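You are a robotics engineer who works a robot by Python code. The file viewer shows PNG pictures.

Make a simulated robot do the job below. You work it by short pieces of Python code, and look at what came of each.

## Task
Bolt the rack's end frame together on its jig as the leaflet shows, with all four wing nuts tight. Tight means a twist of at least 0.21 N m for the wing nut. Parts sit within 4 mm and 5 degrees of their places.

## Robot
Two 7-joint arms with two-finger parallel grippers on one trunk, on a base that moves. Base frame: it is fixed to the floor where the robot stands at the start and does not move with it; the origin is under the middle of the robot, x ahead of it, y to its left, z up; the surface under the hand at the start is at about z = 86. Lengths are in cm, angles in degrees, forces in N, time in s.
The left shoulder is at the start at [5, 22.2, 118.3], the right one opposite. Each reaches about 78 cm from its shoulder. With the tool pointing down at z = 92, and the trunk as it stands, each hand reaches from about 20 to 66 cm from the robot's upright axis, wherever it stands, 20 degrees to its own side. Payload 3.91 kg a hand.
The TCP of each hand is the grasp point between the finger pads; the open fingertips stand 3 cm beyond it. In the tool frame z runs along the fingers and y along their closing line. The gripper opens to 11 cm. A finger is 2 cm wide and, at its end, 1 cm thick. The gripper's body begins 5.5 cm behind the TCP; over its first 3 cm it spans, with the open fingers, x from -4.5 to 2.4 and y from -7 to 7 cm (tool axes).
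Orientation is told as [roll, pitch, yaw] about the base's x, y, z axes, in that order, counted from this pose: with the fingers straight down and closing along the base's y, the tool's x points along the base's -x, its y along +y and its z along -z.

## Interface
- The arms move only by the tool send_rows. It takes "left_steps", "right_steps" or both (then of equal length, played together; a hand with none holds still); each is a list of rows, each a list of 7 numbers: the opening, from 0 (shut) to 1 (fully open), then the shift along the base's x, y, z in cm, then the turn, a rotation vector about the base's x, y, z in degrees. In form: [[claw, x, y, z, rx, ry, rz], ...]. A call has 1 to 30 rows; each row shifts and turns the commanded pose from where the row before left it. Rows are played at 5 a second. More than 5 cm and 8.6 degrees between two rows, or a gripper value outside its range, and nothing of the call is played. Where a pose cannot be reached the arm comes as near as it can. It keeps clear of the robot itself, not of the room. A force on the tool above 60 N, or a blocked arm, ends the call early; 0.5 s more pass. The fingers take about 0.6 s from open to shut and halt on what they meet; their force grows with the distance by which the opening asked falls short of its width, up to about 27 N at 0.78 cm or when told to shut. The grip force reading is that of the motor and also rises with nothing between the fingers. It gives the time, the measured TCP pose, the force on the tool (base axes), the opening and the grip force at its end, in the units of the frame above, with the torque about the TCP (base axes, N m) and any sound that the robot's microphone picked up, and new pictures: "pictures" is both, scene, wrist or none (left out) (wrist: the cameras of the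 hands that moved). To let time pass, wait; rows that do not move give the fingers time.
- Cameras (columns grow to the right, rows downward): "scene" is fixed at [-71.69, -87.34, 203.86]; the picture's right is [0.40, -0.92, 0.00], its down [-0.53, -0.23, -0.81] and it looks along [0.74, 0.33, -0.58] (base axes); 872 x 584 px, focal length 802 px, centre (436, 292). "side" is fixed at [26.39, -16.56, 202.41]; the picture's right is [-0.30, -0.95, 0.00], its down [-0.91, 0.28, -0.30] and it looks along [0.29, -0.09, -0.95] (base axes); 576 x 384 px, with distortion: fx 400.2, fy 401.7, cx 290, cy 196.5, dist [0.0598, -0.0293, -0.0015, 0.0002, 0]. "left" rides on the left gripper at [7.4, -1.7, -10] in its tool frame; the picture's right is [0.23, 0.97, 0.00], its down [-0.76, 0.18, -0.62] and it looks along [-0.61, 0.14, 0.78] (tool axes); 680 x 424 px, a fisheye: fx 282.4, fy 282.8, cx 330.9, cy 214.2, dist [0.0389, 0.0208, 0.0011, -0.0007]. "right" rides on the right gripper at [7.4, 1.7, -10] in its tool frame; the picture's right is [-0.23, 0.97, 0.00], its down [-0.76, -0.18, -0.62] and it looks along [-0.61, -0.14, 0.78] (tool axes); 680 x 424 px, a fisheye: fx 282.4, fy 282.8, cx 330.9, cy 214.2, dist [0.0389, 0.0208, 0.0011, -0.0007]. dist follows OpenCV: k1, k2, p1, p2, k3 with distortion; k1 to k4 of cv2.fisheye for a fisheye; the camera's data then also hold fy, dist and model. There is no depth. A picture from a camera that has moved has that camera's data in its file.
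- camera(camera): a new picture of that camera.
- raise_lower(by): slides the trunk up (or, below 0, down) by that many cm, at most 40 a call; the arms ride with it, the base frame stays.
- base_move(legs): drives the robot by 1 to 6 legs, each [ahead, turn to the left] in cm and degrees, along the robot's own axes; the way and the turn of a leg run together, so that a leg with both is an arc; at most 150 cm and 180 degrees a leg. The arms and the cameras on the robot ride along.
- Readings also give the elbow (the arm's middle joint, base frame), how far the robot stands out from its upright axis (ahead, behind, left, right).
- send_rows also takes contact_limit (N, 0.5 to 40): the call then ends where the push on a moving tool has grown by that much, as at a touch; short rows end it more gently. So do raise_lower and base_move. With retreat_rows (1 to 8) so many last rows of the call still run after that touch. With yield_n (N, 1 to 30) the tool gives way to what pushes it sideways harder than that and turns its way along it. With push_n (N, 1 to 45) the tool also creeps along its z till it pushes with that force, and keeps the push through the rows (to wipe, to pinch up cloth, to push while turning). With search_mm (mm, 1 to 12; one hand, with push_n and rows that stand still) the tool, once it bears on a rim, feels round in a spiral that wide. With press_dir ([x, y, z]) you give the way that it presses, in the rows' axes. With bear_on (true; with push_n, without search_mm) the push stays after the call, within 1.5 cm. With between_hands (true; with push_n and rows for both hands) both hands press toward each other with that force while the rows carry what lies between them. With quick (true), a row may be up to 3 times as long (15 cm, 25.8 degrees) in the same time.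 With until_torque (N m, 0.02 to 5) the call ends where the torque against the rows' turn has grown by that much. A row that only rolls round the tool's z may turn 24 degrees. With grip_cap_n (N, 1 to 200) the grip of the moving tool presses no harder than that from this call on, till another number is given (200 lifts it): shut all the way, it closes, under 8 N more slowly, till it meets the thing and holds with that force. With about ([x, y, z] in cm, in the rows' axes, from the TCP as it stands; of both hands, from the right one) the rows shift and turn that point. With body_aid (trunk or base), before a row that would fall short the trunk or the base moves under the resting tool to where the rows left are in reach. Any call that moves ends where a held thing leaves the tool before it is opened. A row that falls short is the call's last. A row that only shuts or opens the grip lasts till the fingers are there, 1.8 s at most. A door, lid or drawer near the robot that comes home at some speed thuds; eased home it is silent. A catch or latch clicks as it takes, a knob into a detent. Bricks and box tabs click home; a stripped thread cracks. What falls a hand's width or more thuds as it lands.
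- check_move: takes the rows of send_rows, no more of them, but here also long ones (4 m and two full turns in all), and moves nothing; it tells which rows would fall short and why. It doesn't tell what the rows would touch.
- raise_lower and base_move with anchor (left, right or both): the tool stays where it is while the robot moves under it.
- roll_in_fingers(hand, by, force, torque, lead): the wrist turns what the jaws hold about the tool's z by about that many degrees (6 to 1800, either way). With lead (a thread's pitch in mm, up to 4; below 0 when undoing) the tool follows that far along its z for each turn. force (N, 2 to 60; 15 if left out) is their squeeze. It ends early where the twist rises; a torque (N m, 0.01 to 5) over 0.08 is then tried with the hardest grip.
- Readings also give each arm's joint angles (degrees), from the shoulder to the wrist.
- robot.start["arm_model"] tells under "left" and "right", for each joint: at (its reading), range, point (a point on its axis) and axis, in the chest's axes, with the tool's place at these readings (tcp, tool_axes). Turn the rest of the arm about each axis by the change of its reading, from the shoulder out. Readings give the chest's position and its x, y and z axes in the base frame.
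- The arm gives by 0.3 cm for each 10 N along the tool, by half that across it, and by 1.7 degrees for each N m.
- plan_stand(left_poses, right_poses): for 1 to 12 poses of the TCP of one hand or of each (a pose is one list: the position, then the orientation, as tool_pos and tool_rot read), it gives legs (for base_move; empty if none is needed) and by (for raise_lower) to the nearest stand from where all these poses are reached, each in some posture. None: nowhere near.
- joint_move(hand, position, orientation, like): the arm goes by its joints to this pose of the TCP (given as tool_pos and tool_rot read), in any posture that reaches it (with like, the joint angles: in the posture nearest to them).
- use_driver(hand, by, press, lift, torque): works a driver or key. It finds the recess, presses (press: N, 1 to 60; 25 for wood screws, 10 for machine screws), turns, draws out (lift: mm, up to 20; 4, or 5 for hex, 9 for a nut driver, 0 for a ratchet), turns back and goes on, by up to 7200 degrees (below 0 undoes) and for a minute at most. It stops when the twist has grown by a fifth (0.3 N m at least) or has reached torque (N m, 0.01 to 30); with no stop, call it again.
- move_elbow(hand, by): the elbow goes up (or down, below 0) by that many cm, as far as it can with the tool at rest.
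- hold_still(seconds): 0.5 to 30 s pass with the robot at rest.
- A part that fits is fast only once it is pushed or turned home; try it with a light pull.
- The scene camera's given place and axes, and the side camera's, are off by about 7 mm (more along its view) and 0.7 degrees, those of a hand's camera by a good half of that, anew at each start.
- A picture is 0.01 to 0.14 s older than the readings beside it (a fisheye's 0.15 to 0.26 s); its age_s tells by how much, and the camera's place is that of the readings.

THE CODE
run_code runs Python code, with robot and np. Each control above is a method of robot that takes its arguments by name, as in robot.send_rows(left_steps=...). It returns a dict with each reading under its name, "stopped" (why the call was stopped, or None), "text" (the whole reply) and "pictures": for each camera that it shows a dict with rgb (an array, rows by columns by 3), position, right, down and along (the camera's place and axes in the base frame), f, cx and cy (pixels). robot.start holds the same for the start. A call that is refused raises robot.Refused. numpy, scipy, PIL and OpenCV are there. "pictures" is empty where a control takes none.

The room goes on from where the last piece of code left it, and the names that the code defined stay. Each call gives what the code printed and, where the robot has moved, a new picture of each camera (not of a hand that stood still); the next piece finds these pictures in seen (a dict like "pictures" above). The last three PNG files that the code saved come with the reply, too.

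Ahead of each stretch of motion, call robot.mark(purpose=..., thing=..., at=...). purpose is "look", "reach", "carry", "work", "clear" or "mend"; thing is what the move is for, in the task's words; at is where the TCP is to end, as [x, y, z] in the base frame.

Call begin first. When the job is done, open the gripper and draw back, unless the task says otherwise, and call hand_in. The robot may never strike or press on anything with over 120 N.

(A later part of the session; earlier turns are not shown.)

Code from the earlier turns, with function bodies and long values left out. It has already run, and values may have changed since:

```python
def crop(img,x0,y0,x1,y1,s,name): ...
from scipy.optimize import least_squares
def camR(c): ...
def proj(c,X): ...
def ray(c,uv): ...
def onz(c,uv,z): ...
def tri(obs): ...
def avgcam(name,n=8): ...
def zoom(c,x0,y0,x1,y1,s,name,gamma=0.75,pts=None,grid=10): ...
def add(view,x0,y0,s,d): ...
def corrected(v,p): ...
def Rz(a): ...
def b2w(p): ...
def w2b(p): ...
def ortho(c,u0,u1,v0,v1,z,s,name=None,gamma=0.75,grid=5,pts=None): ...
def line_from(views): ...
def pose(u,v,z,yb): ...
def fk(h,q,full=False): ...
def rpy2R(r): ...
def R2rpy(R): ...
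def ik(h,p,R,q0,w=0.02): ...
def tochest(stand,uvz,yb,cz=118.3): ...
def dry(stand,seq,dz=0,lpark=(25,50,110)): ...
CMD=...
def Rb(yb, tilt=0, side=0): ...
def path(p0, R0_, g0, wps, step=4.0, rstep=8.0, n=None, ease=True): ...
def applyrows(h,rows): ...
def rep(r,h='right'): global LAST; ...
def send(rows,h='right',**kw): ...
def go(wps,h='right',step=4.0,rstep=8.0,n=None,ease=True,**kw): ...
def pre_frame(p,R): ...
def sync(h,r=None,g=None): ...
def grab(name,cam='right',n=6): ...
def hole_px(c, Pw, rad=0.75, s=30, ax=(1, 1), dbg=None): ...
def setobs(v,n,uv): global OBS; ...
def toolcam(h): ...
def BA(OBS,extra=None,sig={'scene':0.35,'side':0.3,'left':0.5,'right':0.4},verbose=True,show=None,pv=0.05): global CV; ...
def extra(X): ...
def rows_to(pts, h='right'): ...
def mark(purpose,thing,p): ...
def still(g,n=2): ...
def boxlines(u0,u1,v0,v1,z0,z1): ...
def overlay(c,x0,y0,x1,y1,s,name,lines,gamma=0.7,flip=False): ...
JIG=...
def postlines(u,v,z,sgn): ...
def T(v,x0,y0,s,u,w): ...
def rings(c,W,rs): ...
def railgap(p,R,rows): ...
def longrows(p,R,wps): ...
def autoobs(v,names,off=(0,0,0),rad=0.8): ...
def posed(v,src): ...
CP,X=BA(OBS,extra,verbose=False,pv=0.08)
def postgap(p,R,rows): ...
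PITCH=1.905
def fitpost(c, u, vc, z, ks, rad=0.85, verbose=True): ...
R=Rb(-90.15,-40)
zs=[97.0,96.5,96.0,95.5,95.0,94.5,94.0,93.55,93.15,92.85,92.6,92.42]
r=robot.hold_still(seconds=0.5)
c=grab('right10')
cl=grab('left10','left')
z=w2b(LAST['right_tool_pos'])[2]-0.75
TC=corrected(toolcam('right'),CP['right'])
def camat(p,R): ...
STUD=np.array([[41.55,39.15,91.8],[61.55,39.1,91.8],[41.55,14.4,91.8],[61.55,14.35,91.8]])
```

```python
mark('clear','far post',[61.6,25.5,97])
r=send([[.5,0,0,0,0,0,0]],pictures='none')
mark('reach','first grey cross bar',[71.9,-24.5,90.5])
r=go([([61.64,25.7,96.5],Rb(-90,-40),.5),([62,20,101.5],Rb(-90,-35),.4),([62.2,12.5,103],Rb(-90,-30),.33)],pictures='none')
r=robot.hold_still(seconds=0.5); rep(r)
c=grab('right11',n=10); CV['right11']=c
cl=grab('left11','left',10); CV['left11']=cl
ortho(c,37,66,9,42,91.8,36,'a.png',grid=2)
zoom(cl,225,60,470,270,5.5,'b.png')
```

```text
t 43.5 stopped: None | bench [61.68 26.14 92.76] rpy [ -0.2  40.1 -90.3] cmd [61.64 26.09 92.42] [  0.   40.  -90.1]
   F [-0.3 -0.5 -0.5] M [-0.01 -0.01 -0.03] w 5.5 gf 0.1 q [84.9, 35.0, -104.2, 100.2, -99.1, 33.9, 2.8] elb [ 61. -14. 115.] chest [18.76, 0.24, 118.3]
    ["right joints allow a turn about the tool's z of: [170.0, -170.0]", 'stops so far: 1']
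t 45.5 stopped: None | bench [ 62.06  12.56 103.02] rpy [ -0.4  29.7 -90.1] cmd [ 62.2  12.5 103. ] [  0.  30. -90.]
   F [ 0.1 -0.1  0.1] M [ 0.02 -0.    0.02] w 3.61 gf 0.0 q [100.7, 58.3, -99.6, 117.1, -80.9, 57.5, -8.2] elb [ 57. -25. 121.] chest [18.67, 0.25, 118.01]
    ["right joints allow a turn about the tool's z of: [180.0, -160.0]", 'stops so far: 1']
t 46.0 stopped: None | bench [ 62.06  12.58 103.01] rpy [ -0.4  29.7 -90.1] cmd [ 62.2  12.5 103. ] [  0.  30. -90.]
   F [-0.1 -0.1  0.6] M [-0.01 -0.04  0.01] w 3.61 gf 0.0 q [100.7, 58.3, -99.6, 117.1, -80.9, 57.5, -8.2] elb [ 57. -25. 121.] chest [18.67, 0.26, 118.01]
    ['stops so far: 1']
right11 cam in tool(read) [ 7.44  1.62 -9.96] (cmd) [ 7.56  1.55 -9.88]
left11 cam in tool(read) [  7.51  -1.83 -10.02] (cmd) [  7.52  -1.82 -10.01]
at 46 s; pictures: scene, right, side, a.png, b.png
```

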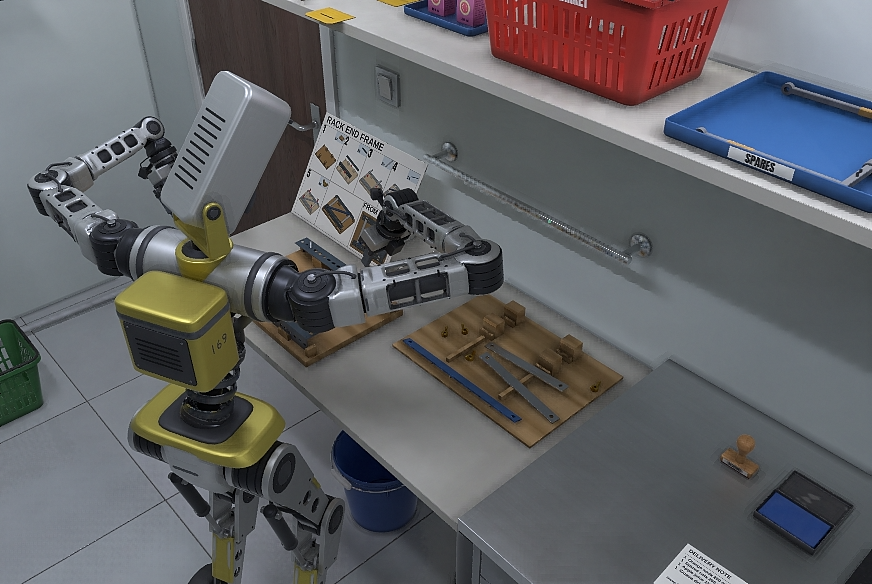

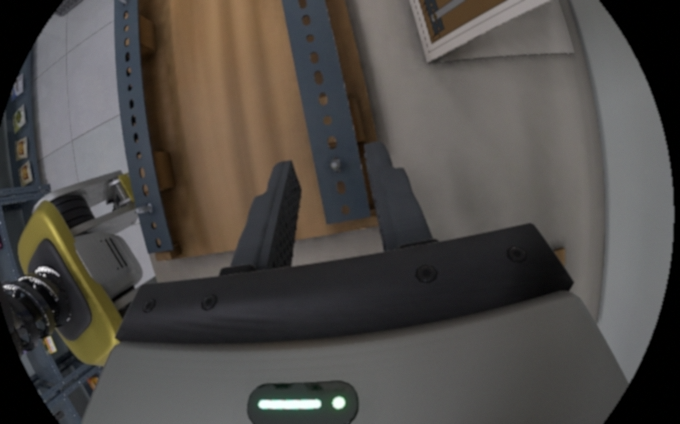

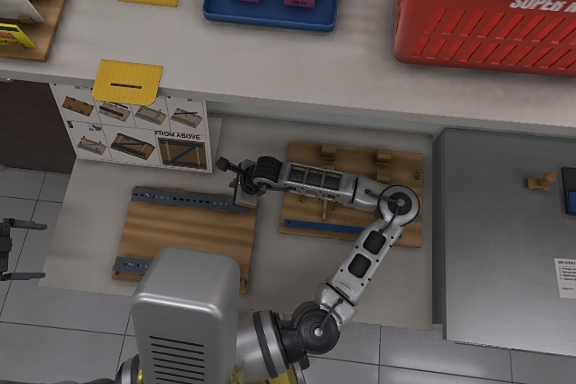

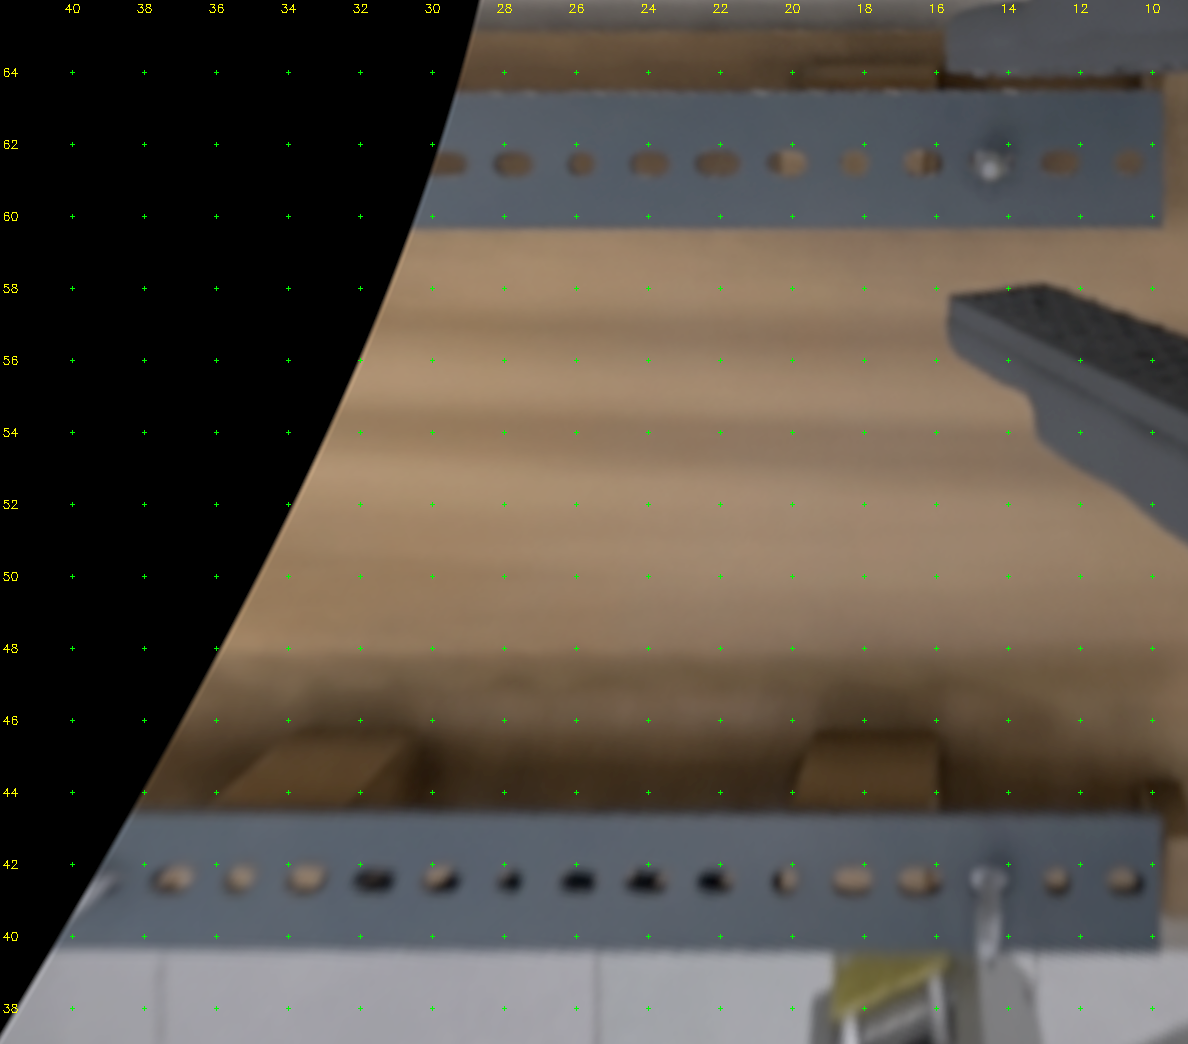

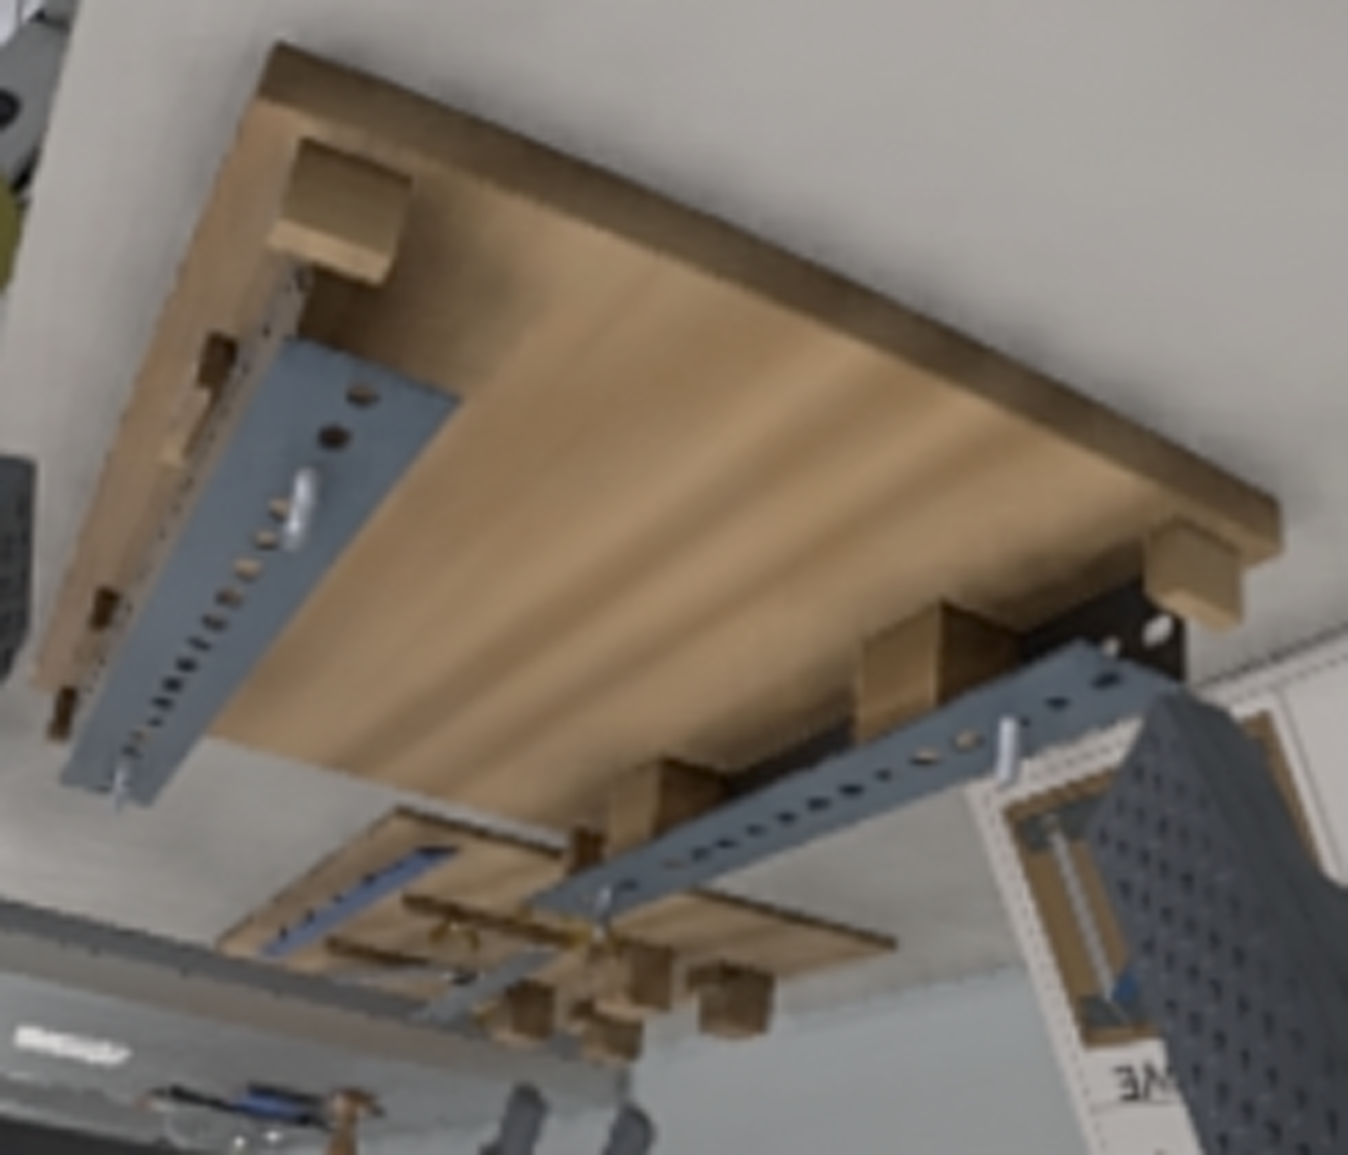

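```python
xn=fitpost(c,41.55,26.85,91.8,[2,3,4,7,8,11,14,15]); xf=fitpost(c,61.5,26.85,91.8,[6,7,8,9,11,14,15])
for nm,u,ks in(('near',41.55,[2,3,4,7,11,14,15]),('far',61.5,[6,7,8,9,11,14,15])):
    print(nm,[np.round(hole_px(c,b2w([u,26.85+(6.5-k)*PITCH,91.8]),0.85)[1][:2]-[0,(6.5-k)*PITCH],2).tolist() for k in ks])
def finger_pose(tip,yb,tilt):
    R=Rb(yb,tilt); return np.array(tip)-3.0*w2b(R[:,2]),R
pA,RA=finger_pose([71.93,-23.1,87.75],-90,-26)
print(pA)
r=go([([67,-4,101],Rb(-90,-28),.31),([71.5,-21.5,97],RA,.3),(pA+[0,0,3.0],RA,.3)],pictures='none')
r=robot.hold_still(seconds=0.5); rep(r)
c=grab('right12',n=8); CV['right12']=c
ortho(c,62,80,-30,-8,88.0,45,'a.png',grid=2)
```

```text
centre [41.49 26.89 91.8 ] du/dv deg -0.37 dz/dv deg -0.61 res [0.1 0.1 0.1 0.1 0.3 0.2 0.2 0.1]
centre [61.44 26.83 91.76] du/dv deg -0.17 dz/dv deg -0.34 res [0.  0.1 0.2 0.2 0.1 0.1 0. ]
near [[41.52, 26.82], [41.52, 26.82], [41.52, 26.84], [41.5, 26.88], [41.48, 26.89], [41.44, 26.9], [41.43, 26.85]]
far [[61.44, 26.81], [61.44, 26.82], [61.46, 26.81], [61.46, 26.84], [61.46, 26.83], [61.48, 26.83], [61.48, 26.82]]
[ 71.93       -24.41511344  90.44638214]
t 48.8 stopped: None | bench [ 71.93 -24.58  93.47] rpy [  0.1  25.9 -89.9] cmd [ 71.93 -24.42  93.45] [  0.  26. -90.]
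   F [0.9 0.4 0.5] M [-0.02 -0.01  0.  ] w 3.34 gf 0.1 q [86.2, 92.1, -100.9, 80.3, -60.4, 71.5, -85.1] elb [ 44. -37. 118.] chest [18.69, 0.19, 118.11]
    ["right joints allow a turn about the tool's z of: [250.0, -80.0]", 'stops so far: 1']
t 49.3 stopped: None | bench [ 71.92 -24.56  93.5 ] rpy [  0.   26.  -89.9] cmd [ 71.93 -24.42  93.45] [  0.  26. -90.]
   F [ 0.4 -0.2  0.6] M [-0.    0.01  0.02] w 3.34 gf 0.0 q [86.2, 92.1, -100.8, 80.5, -60.6, 71.4, -84.9] elb [ 44. -37. 118.] chest [18.69, 0.2, 118.11]
    ['stops so far: 1']
right12 cam in tool(read) [  7.53   1.61 -10.02] (cmd) [  7.42   1.6  -10.14]
at 49 s; pictures: scene, right, side, a.png
```

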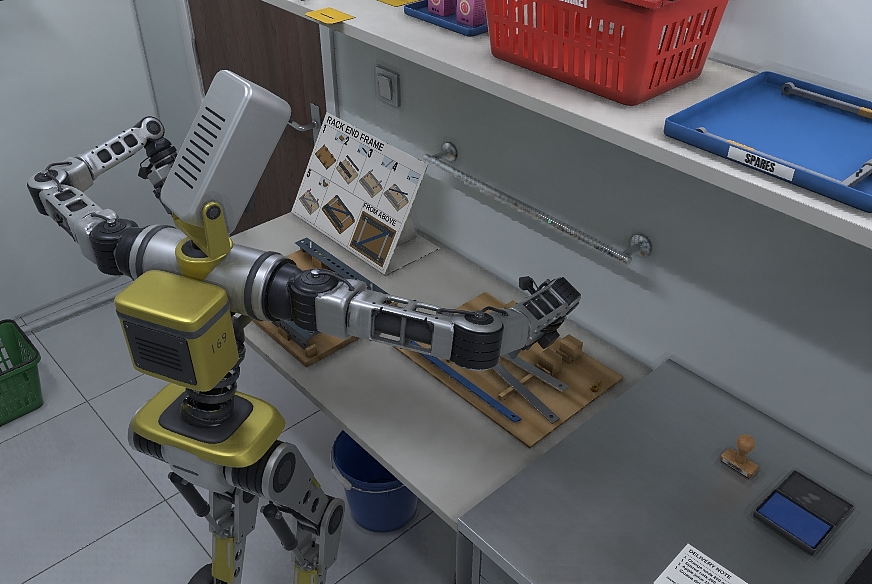

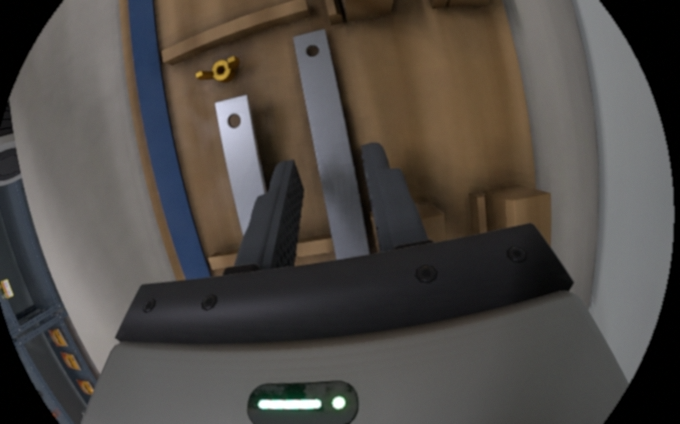

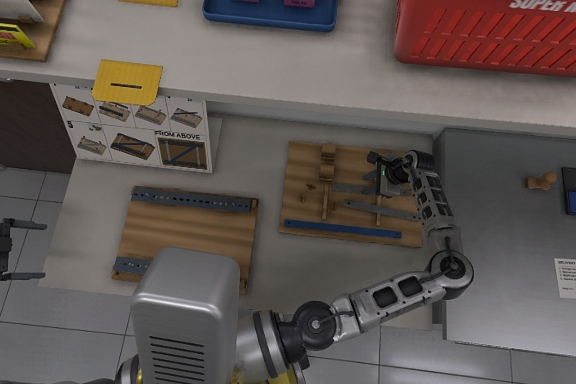

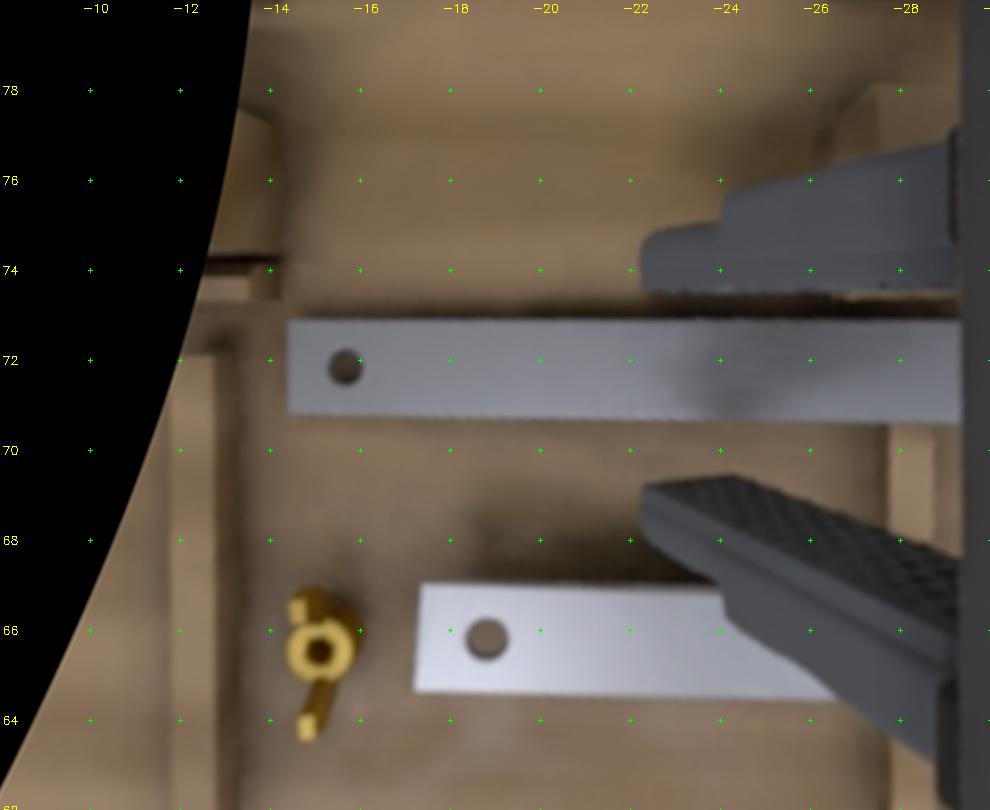

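```python
pA,RA=finger_pose([71.95,-23.0,87.62],-90.2,-26)
r=send(rows_to([(pA+[0,0,dz],RA,.3) for dz in(2.4,1.6,0.9,0.4,0.0)]),contact_limit=6,pictures='none')
if not r['stopped']:
    r=send(still(0,3))
c=grab('right13'); CV['right13']=c
```

```text
t 51.0 stopped: None | bench [ 71.91 -24.3   90.41] rpy [  0.   26.  -89.9] cmd [ 71.95 -24.32  90.32] [  0.   26.  -90.2]
   F [ 0.1  0.5 -1. ] M [ 0.    0.02 -0.02] w 3.34 gf 0.1 q [82.4, 90.1, -103.5, 78.6, -57.7, 66.0, -88.2] elb [ 45. -36. 118.] chest [18.69, 0.19, 118.11]
    ["right joints allow a turn about the tool's z of: [260.0, -80.0]", 'stops so far: 1']
t 52.0 stopped: None | bench [ 71.89 -24.29  90.44] rpy [  0.   26.  -89.9] cmd [ 71.95 -24.32  90.32] [  0.   26.  -90.2]
   F [-0.3  0.2  0.1] M [ 0.04  0.02 -0.01] w 2.12 gf 26.6 q [82.5, 90.1, -103.5, 78.7, -57.8, 66.1, -88.1] elb [ 45. -37. 117.] chest [18.69, 0.19, 118.11]
    ["right joints allow a turn about the tool's z of: [260.0, -80.0]", 'stops so far: 1']
right13 cam in tool(read) [ 7.38  1.63 -9.93] (cmd) [  7.47   1.57 -10.03]
at 52 s; pictures: scene, right, side
```

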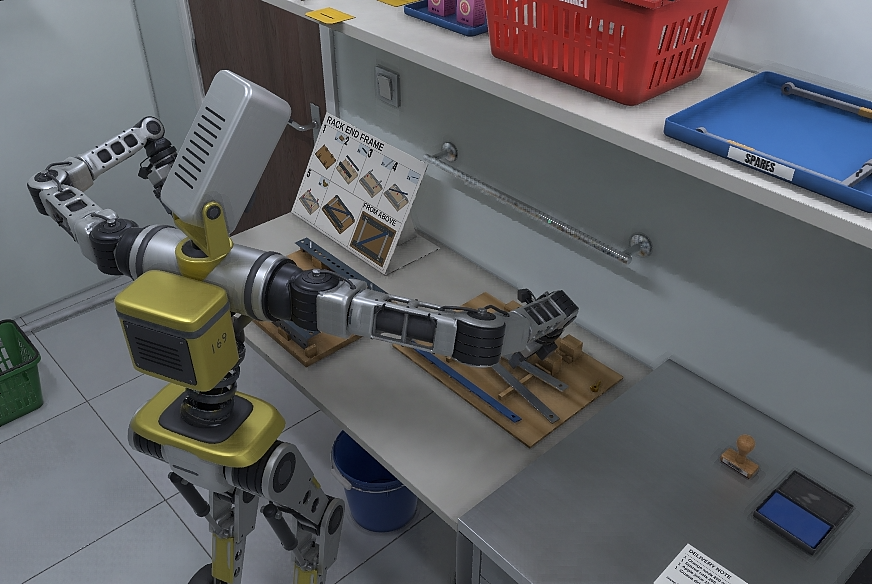

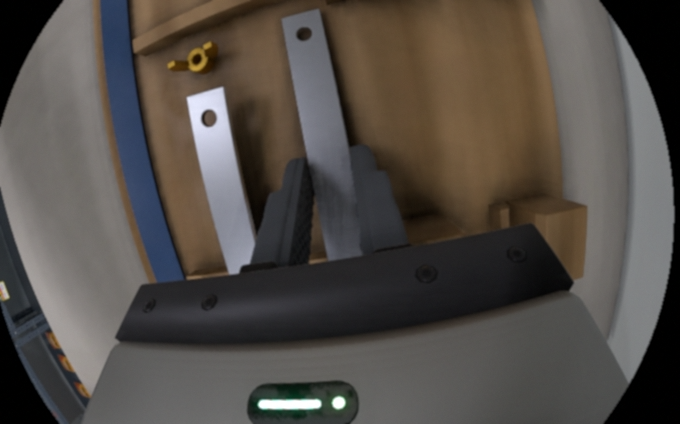

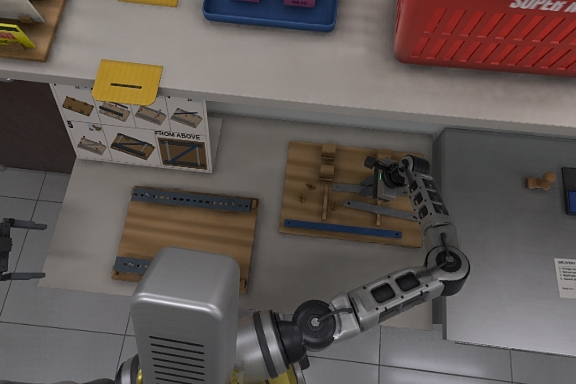

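```python
RX=Rb(0,-30.6)
wps=[([71.9,-24.3,93.5],RA,0),([70,-21,97.8],Rb(-84,-29),0),([58,2,99.5],Rb(-36,-30.6),0),([51.3,13,98.3],Rb(-4,-30.6),0),([50.62,14.45,97.0],RX,0)]
rows=path(*CMD['right'],[(b2w(p),R_,g) for p,R_,g in wps],step=3.4,rstep=7.5)
print(len(rows),robot.check_move(right_steps=rows+[[0,0,0,-3,0,0,0]])['text'])
mark('carry','first grey cross bar',[50.62,14.45,94.2])
r=send(rows,pictures='none')
r=robot.hold_still(seconds=0.5); rep(r)
c=grab('right14',n=10); CV['right14']=c
cl=grab('left14','left',8); CV['left14']=cl
ortho(c,37,53,6,30,91.8,50,'a.png',grid=2)
zoom(cl,225,150,400,260,7,'b.png')
```

```text
17 every row is in reach
t 55.9 stopped: None | bench [50.44 14.4  97.05] rpy [ 0.2 30.7  0.3] cmd [50.62 14.45 97.  ] [-0.  30.6 -0. ]
   F [ 0.1 -0.7 -2.3] M [ 0.01  0.02 -0.02] w 2.12 gf 26.9 q [87.0, 36.3, -95.1, 105.6, -63.4, 82.6, -89.4] elb [ 60. -14. 117.] chest [18.69, 0.19, 118.07]
    ["right joints allow a turn about the tool's z of: [290.0, -90.0]", 'stops so far: 1']
t 56.4 stopped: None | bench [50.43 14.42 97.  ] rpy [ 0.2 30.7  0.2] cmd [50.62 14.45 97.  ] [-0.  30.6 -0. ]
   F [-0.3 -0.1 -1.3] M [-0.01  0.04  0.  ] w 2.12 gf 25.9 q [86.9, 36.3, -95.1, 105.7, -63.5, 82.5, -89.3] elb [ 61. -14. 117.] chest [18.69, 0.19, 118.07]
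    ['stops so far: 1']
right14 cam in tool(read) [  7.28   1.72 -10.06] (cmd) [ 7.43  1.65 -9.98]
left14 cam in tool(read) [  7.52  -1.83 -10.01] (cmd) [  7.53  -1.81 -10.  ]
at 56 s; pictures: scene, right, side, a.png, b.png
```

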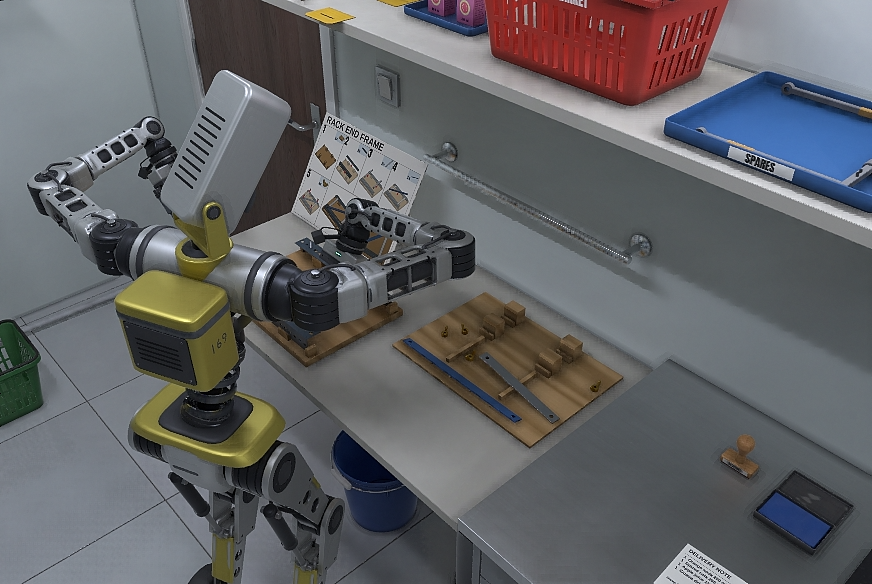

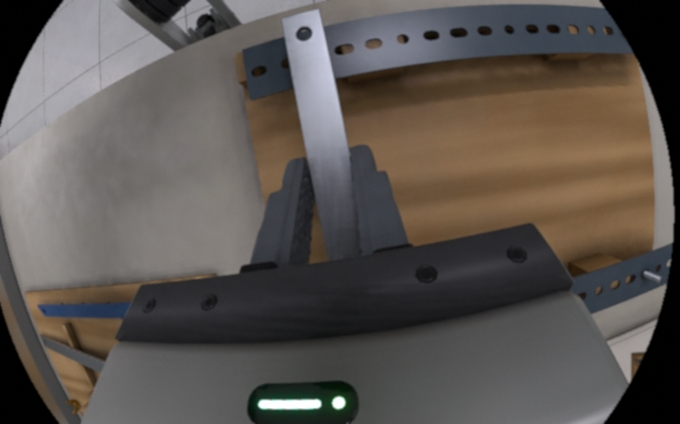

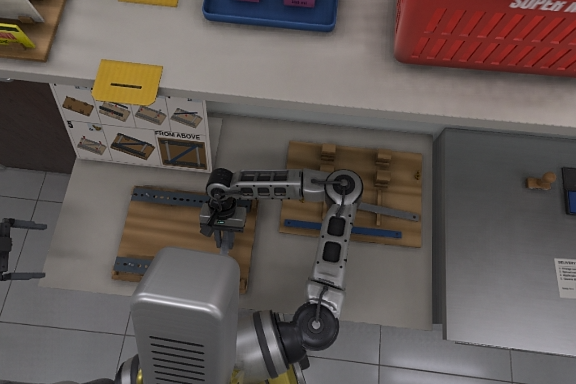

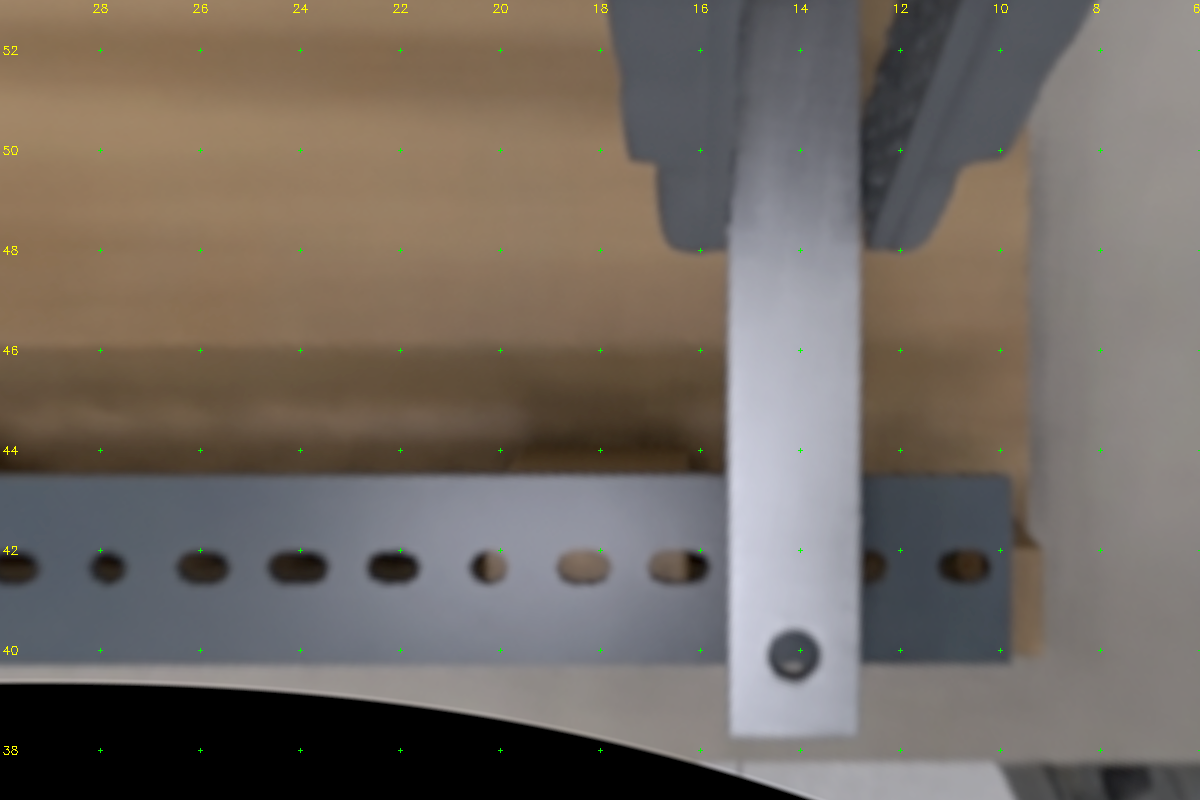

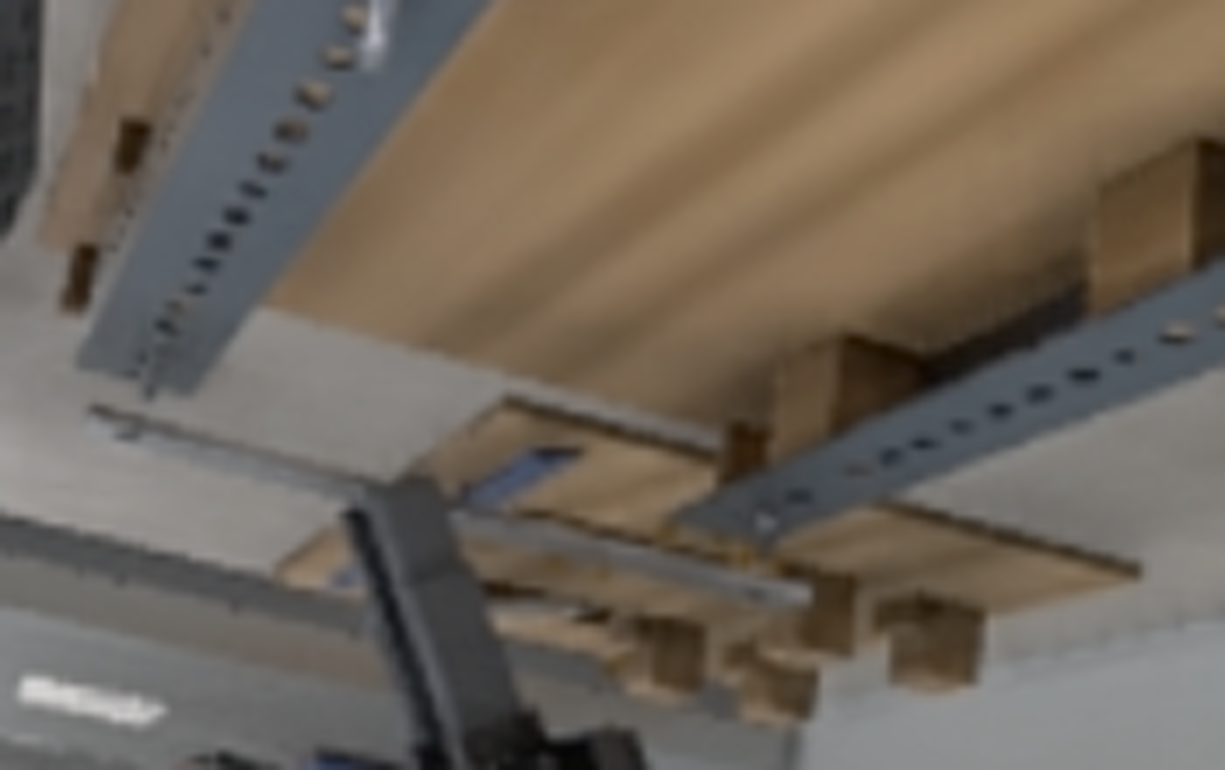

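```python
from scipy.ndimage import map_coordinates, gaussian_filter1d
def edge_pts(c,A,B,n=15,w=4.0):
    # sub-pixel edge points near the projected segment A-B (bench coordinates)
    out=[]; img=c['rgb'].astype(float); A=np.array(A,float);B=np.array(B,float)
    for t in np.linspace(0,1,n):
        p=A+(B-A)*t; uv=proj(c,b2w(p))[0]; d=proj(c,b2w(p+(B-A)/np.linalg.norm(B-A)*0.05))[0]-uv; d/=np.linalg.norm(d); nn=np.array([-d[1],d[0]])
        s=np.arange(-w,w+.01,0.1); prof=0
        for o in(-1.5,-.75,0,.75,1.5):
            q=uv+s[:,None]*nn+o*d-0.5
            prof=prof+np.stack([map_coordinates(img[...,k],[q[:,1],q[:,0]],order=1,mode='nearest') for k in range(3)],1)/5
        g=np.linalg.norm(gaussian_filter1d(prof,4,axis=0,order=1),axis=1); i=np.argmax(g)
        m=(g>0.5*g[i])&(np.abs(s-s[i])<2); s0=(s[m]*(g[m]-0.5*g[i])).sum()/(g[m]-0.5*g[i]).sum()
        out.append((uv+s0*nn,g[i]*10))
    return out
def line_res(c,uvs,P0,d):
    # angular distance (px) of picture points from the 3D line through P0 along d (bench)
    n=np.cross(b2w(P0)-c['position'],b2w(d)); n/=np.linalg.norm(n)
    return np.array([ray(c,uv)@n for uv in uvs])*c['f']
def fitbar(c,H,ang,pitch,s1,s2,W=2.2,fixz=None,verbose=True):
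    # H hole centre on top face, ang direction (deg from +u) from this hole to the other; s1,s2: stretches of the two edges that show
    x=np.r_[H,ang,pitch]
    def geo(x):
        a,p=np.radians(x[3:5]); return np.array([np.cos(a)*np.cos(p),np.sin(a)*np.cos(p),np.sin(p)]),np.array([-np.sin(a),np.cos(a),0])
    for it in range(3):
        d,nn=geo(x); E=[]
        for sg,segs in((1,s1),(-1,s2)):
            E.append([e[0] for a,b in segs for e in edge_pts(c,x[:3]+sg*W/2*nn+a*d,x[:3]+sg*W/2*nn+b*d,max(3,int((b-a)*2.5)),5 if it==0 else 2.5) if e[1]>3])
        huv=hole_px(c,b2w(x[:3]),0.68)[0]
        def f(x):
            d,nn=geo(x); r=np.r_[line_res(c,E[0],x[:3]+W/2*nn,d),line_res(c,E[1],x[:3]-W/2*nn,d),2*(proj(c,b2w(x[:3]))[0]-huv)]
            if fixz is not None: r=np.r_[r,(x[2]-fixz[0])*20,(x[4]-fixz[1])*3]
            return r
        s=least_squares(f,x,loss='soft_l1',f_scale=0.25); x=s.x
    if verbose: print('bar hole',np.round(x[:3],2),'dir',round(x[3],2),'pitch',round(x[4],2),'rms',round(np.sqrt(np.mean(s.fun**2)),2),len(s.fun))
    return x
def postedges(c,u,z,segs):
    out=[]
    for du in(-1.9,1.9):
        P_=np.array([w2b(onz(c,e[0],z)) for a,b in segs for e in edge_pts(c,[u+du,a,z],[u+du,b,z],int(abs(b-a))+2)])
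        k=np.polyfit(P_[:,1]-26.85,P_[:,0],1); out.append((round(k[1],2),round(np.degrees(k[0]),2)))
    return out
xb=fitbar(c,[41.55,14.45,94.9],0,0,[(-1,6)],[(-1,6)])
xb2=fitbar(c,[41.55,14.45,94.9],0,0,[(-1,6)],[(-1,6)],fixz=(94.9,0))
xn=fitpost(c,41.65,26.9,91.8,[4,5,6,7,8,9,11,15])
print([np.round(hole_px(c,b2w([41.65,26.9+(6.5-k)*PITCH,91.8]),0.85)[1][:2]-[0,(6.5-k)*PITCH],2).tolist() for k in [1,2,3,4,5,6,7,8,9,10,11,15]])
print(postedges(c,41.65,91.8,[(10.2,12),(16,36)]))
print('far',[np.round(hole_px(c,b2w([61.6,26.9+(6.5-k)*PITCH,91.8]),0.85)[1][:2]-[0,(6.5-k)*PITCH],2).tolist() for k in [1,2,3,4]])
print('cam',np.round(w2b(c['position']),2))
BL=boxlines(41.55-1.25,61.55+1.25,14.45-1.1,14.45+1.1,94.9,94.9)+[([u,14.45,91.8],[u,14.45,93.75]) for u in(41.55,61.55)]
overlay(cl,225,180,360,250,10,'b.png',[((0,255,0),BL)])
zoom(c,275,5,335,65,14,'a.png')
```

```text
bar hole [41.29 14.39 94.36] dir 0.35 pitch 2.82 rms 0.17 36
bar hole [41.44 14.42 94.63] dir 0.07 pitch -0.02 rms 0.91 38
centre [41.63 26.91 91.77] du/dv deg -0.05 dz/dv deg -0.02 res [0.1 0.  0.  0.1 0.1 0.1 0.4 0.1]
[[41.63, 26.9], [41.63, 26.89], [41.64, 26.9], [41.64, 26.88], [41.64, 26.89], [41.64, 26.89], [41.64, 26.89], [41.64, 26.91], [41.64, 26.9], [41.62, 26.95], [41.62, 26.9], [41.66, 26.92]]
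[(np.float64(39.69), np.float64(-0.04)), (np.float64(43.48), np.float64(-0.08))]
far [[61.61, 26.95], [61.62, 26.92], [61.64, 26.94], [61.83, 26.82]]
cam [ 49.53  16.02 109.23]
at 56 s; pictures: b.png, a.png
```

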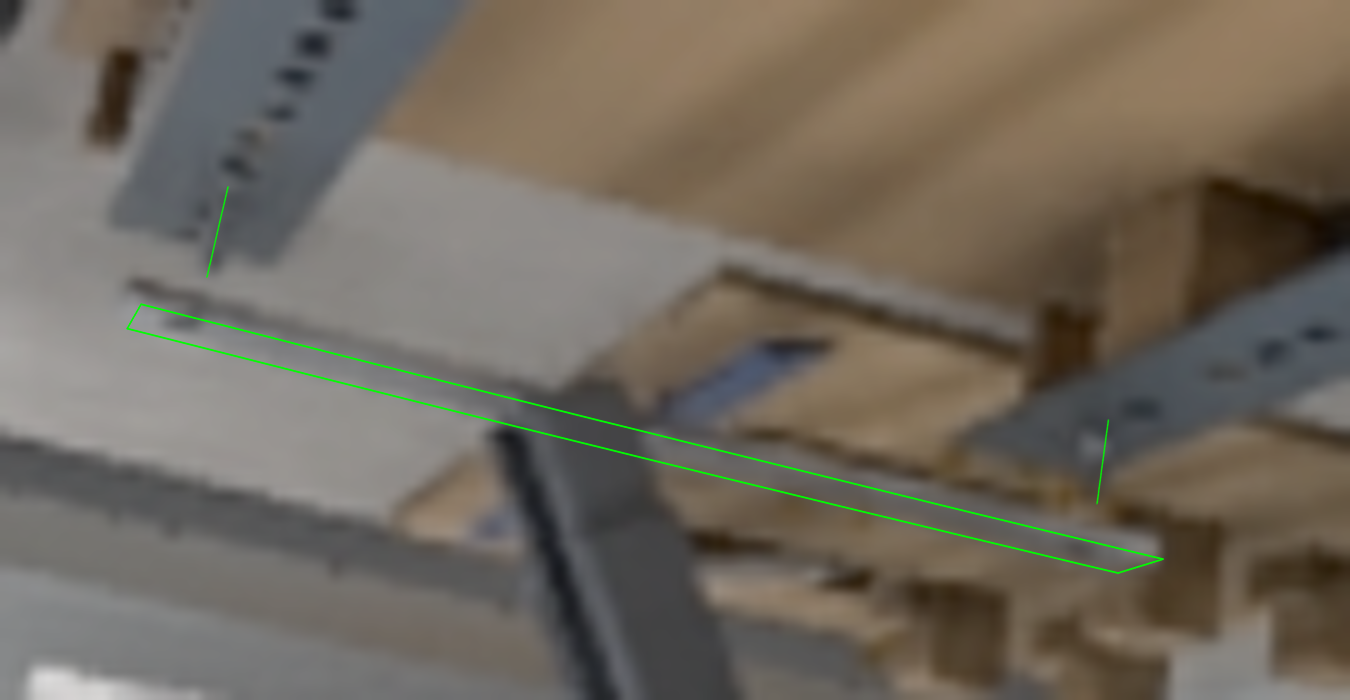

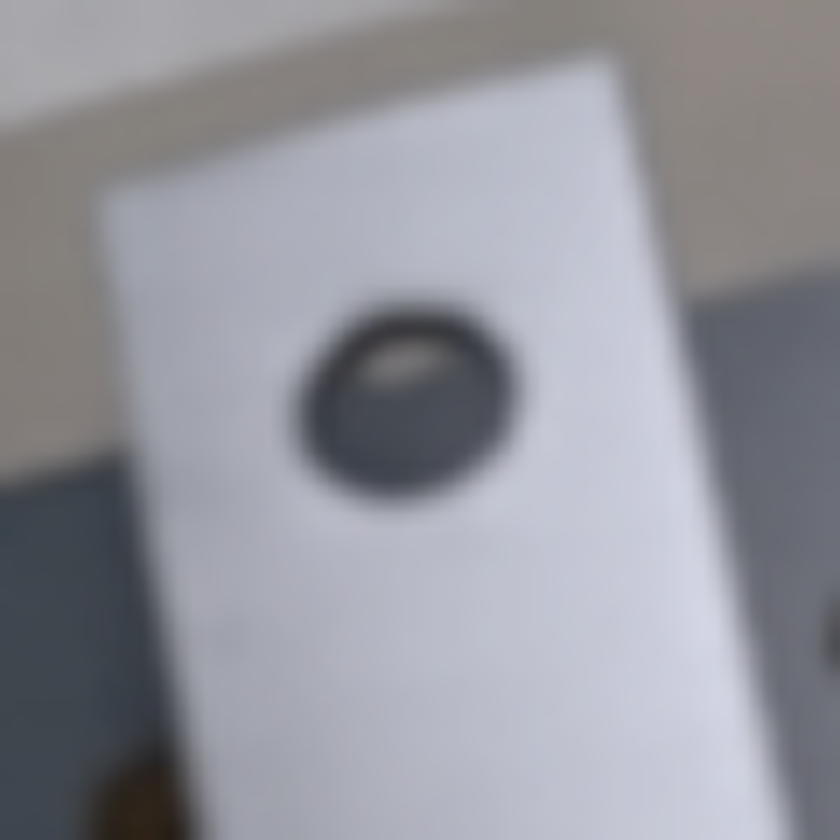

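```python
r=send(rows_to([([50.62,14.52,z],RX,0) for z in(96.6,96.25,95.95,95.65,95.35)]),contact_limit=4,pictures='none')
r=robot.hold_still(seconds=0.5); rep(r); print(w2b(r['right_mean force']))
c=grab('right15',n=8); CV['right15']=c
cl=grab('left15','left',8); CV['left15']=cl
zoom(c,275,0,335,65,14,'a.png')
BL=boxlines(41.55-1.25,61.55+1.25,14.45-1.1,14.45+1.1,93.25,93.25)
overlay(cl,225,180,360,250,10,'b.png',[((0,255,0),BL)])
```

```text
t 57.9 stopped: None | bench [50.68 14.52 95.36] rpy [ 0.2 30.7  0.2] cmd [50.62 14.52 95.35] [ 0.  30.6  0. ]
   F [ 0.3  0.3 -1.6] M [0.02 0.01 0.  ] w 2.12 gf 27.1 q [85.2, 35.9, -95.9, 104.7, -65.1, 81.3, -90.3] elb [ 60. -14. 116.] chest [18.69, 0.2, 118.07]
    ["right joints allow a turn about the tool's z of: [290.0, -80.0]", 'stops so far: 1']
t 58.4 stopped: None | bench [50.68 14.52 95.32] rpy [ 0.2 30.7  0.2] cmd [50.62 14.52 95.35] [ 0.  30.6  0. ]
   F [-0.8  0.2 -1.9] M [-0.01 -0.   -0.02] w 2.12 gf 27.2 q [85.1, 35.8, -95.9, 104.7, -65.2, 81.3, -90.3] elb [ 60. -14. 116.] chest [18.7, 0.2, 118.07]
    ['stops so far: 1']
[ 0.13506478  0.19015127 -1.68      ]
right15 cam in tool(read) [ 7.38  1.74 -9.97] (cmd) [ 7.3   1.7  -9.99]
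left15 cam in tool(read) [  7.52  -1.83 -10.01] (cmd) [  7.53  -1.81 -10.  ]
at 58 s; pictures: scene, right, side, a.png, b.png
```

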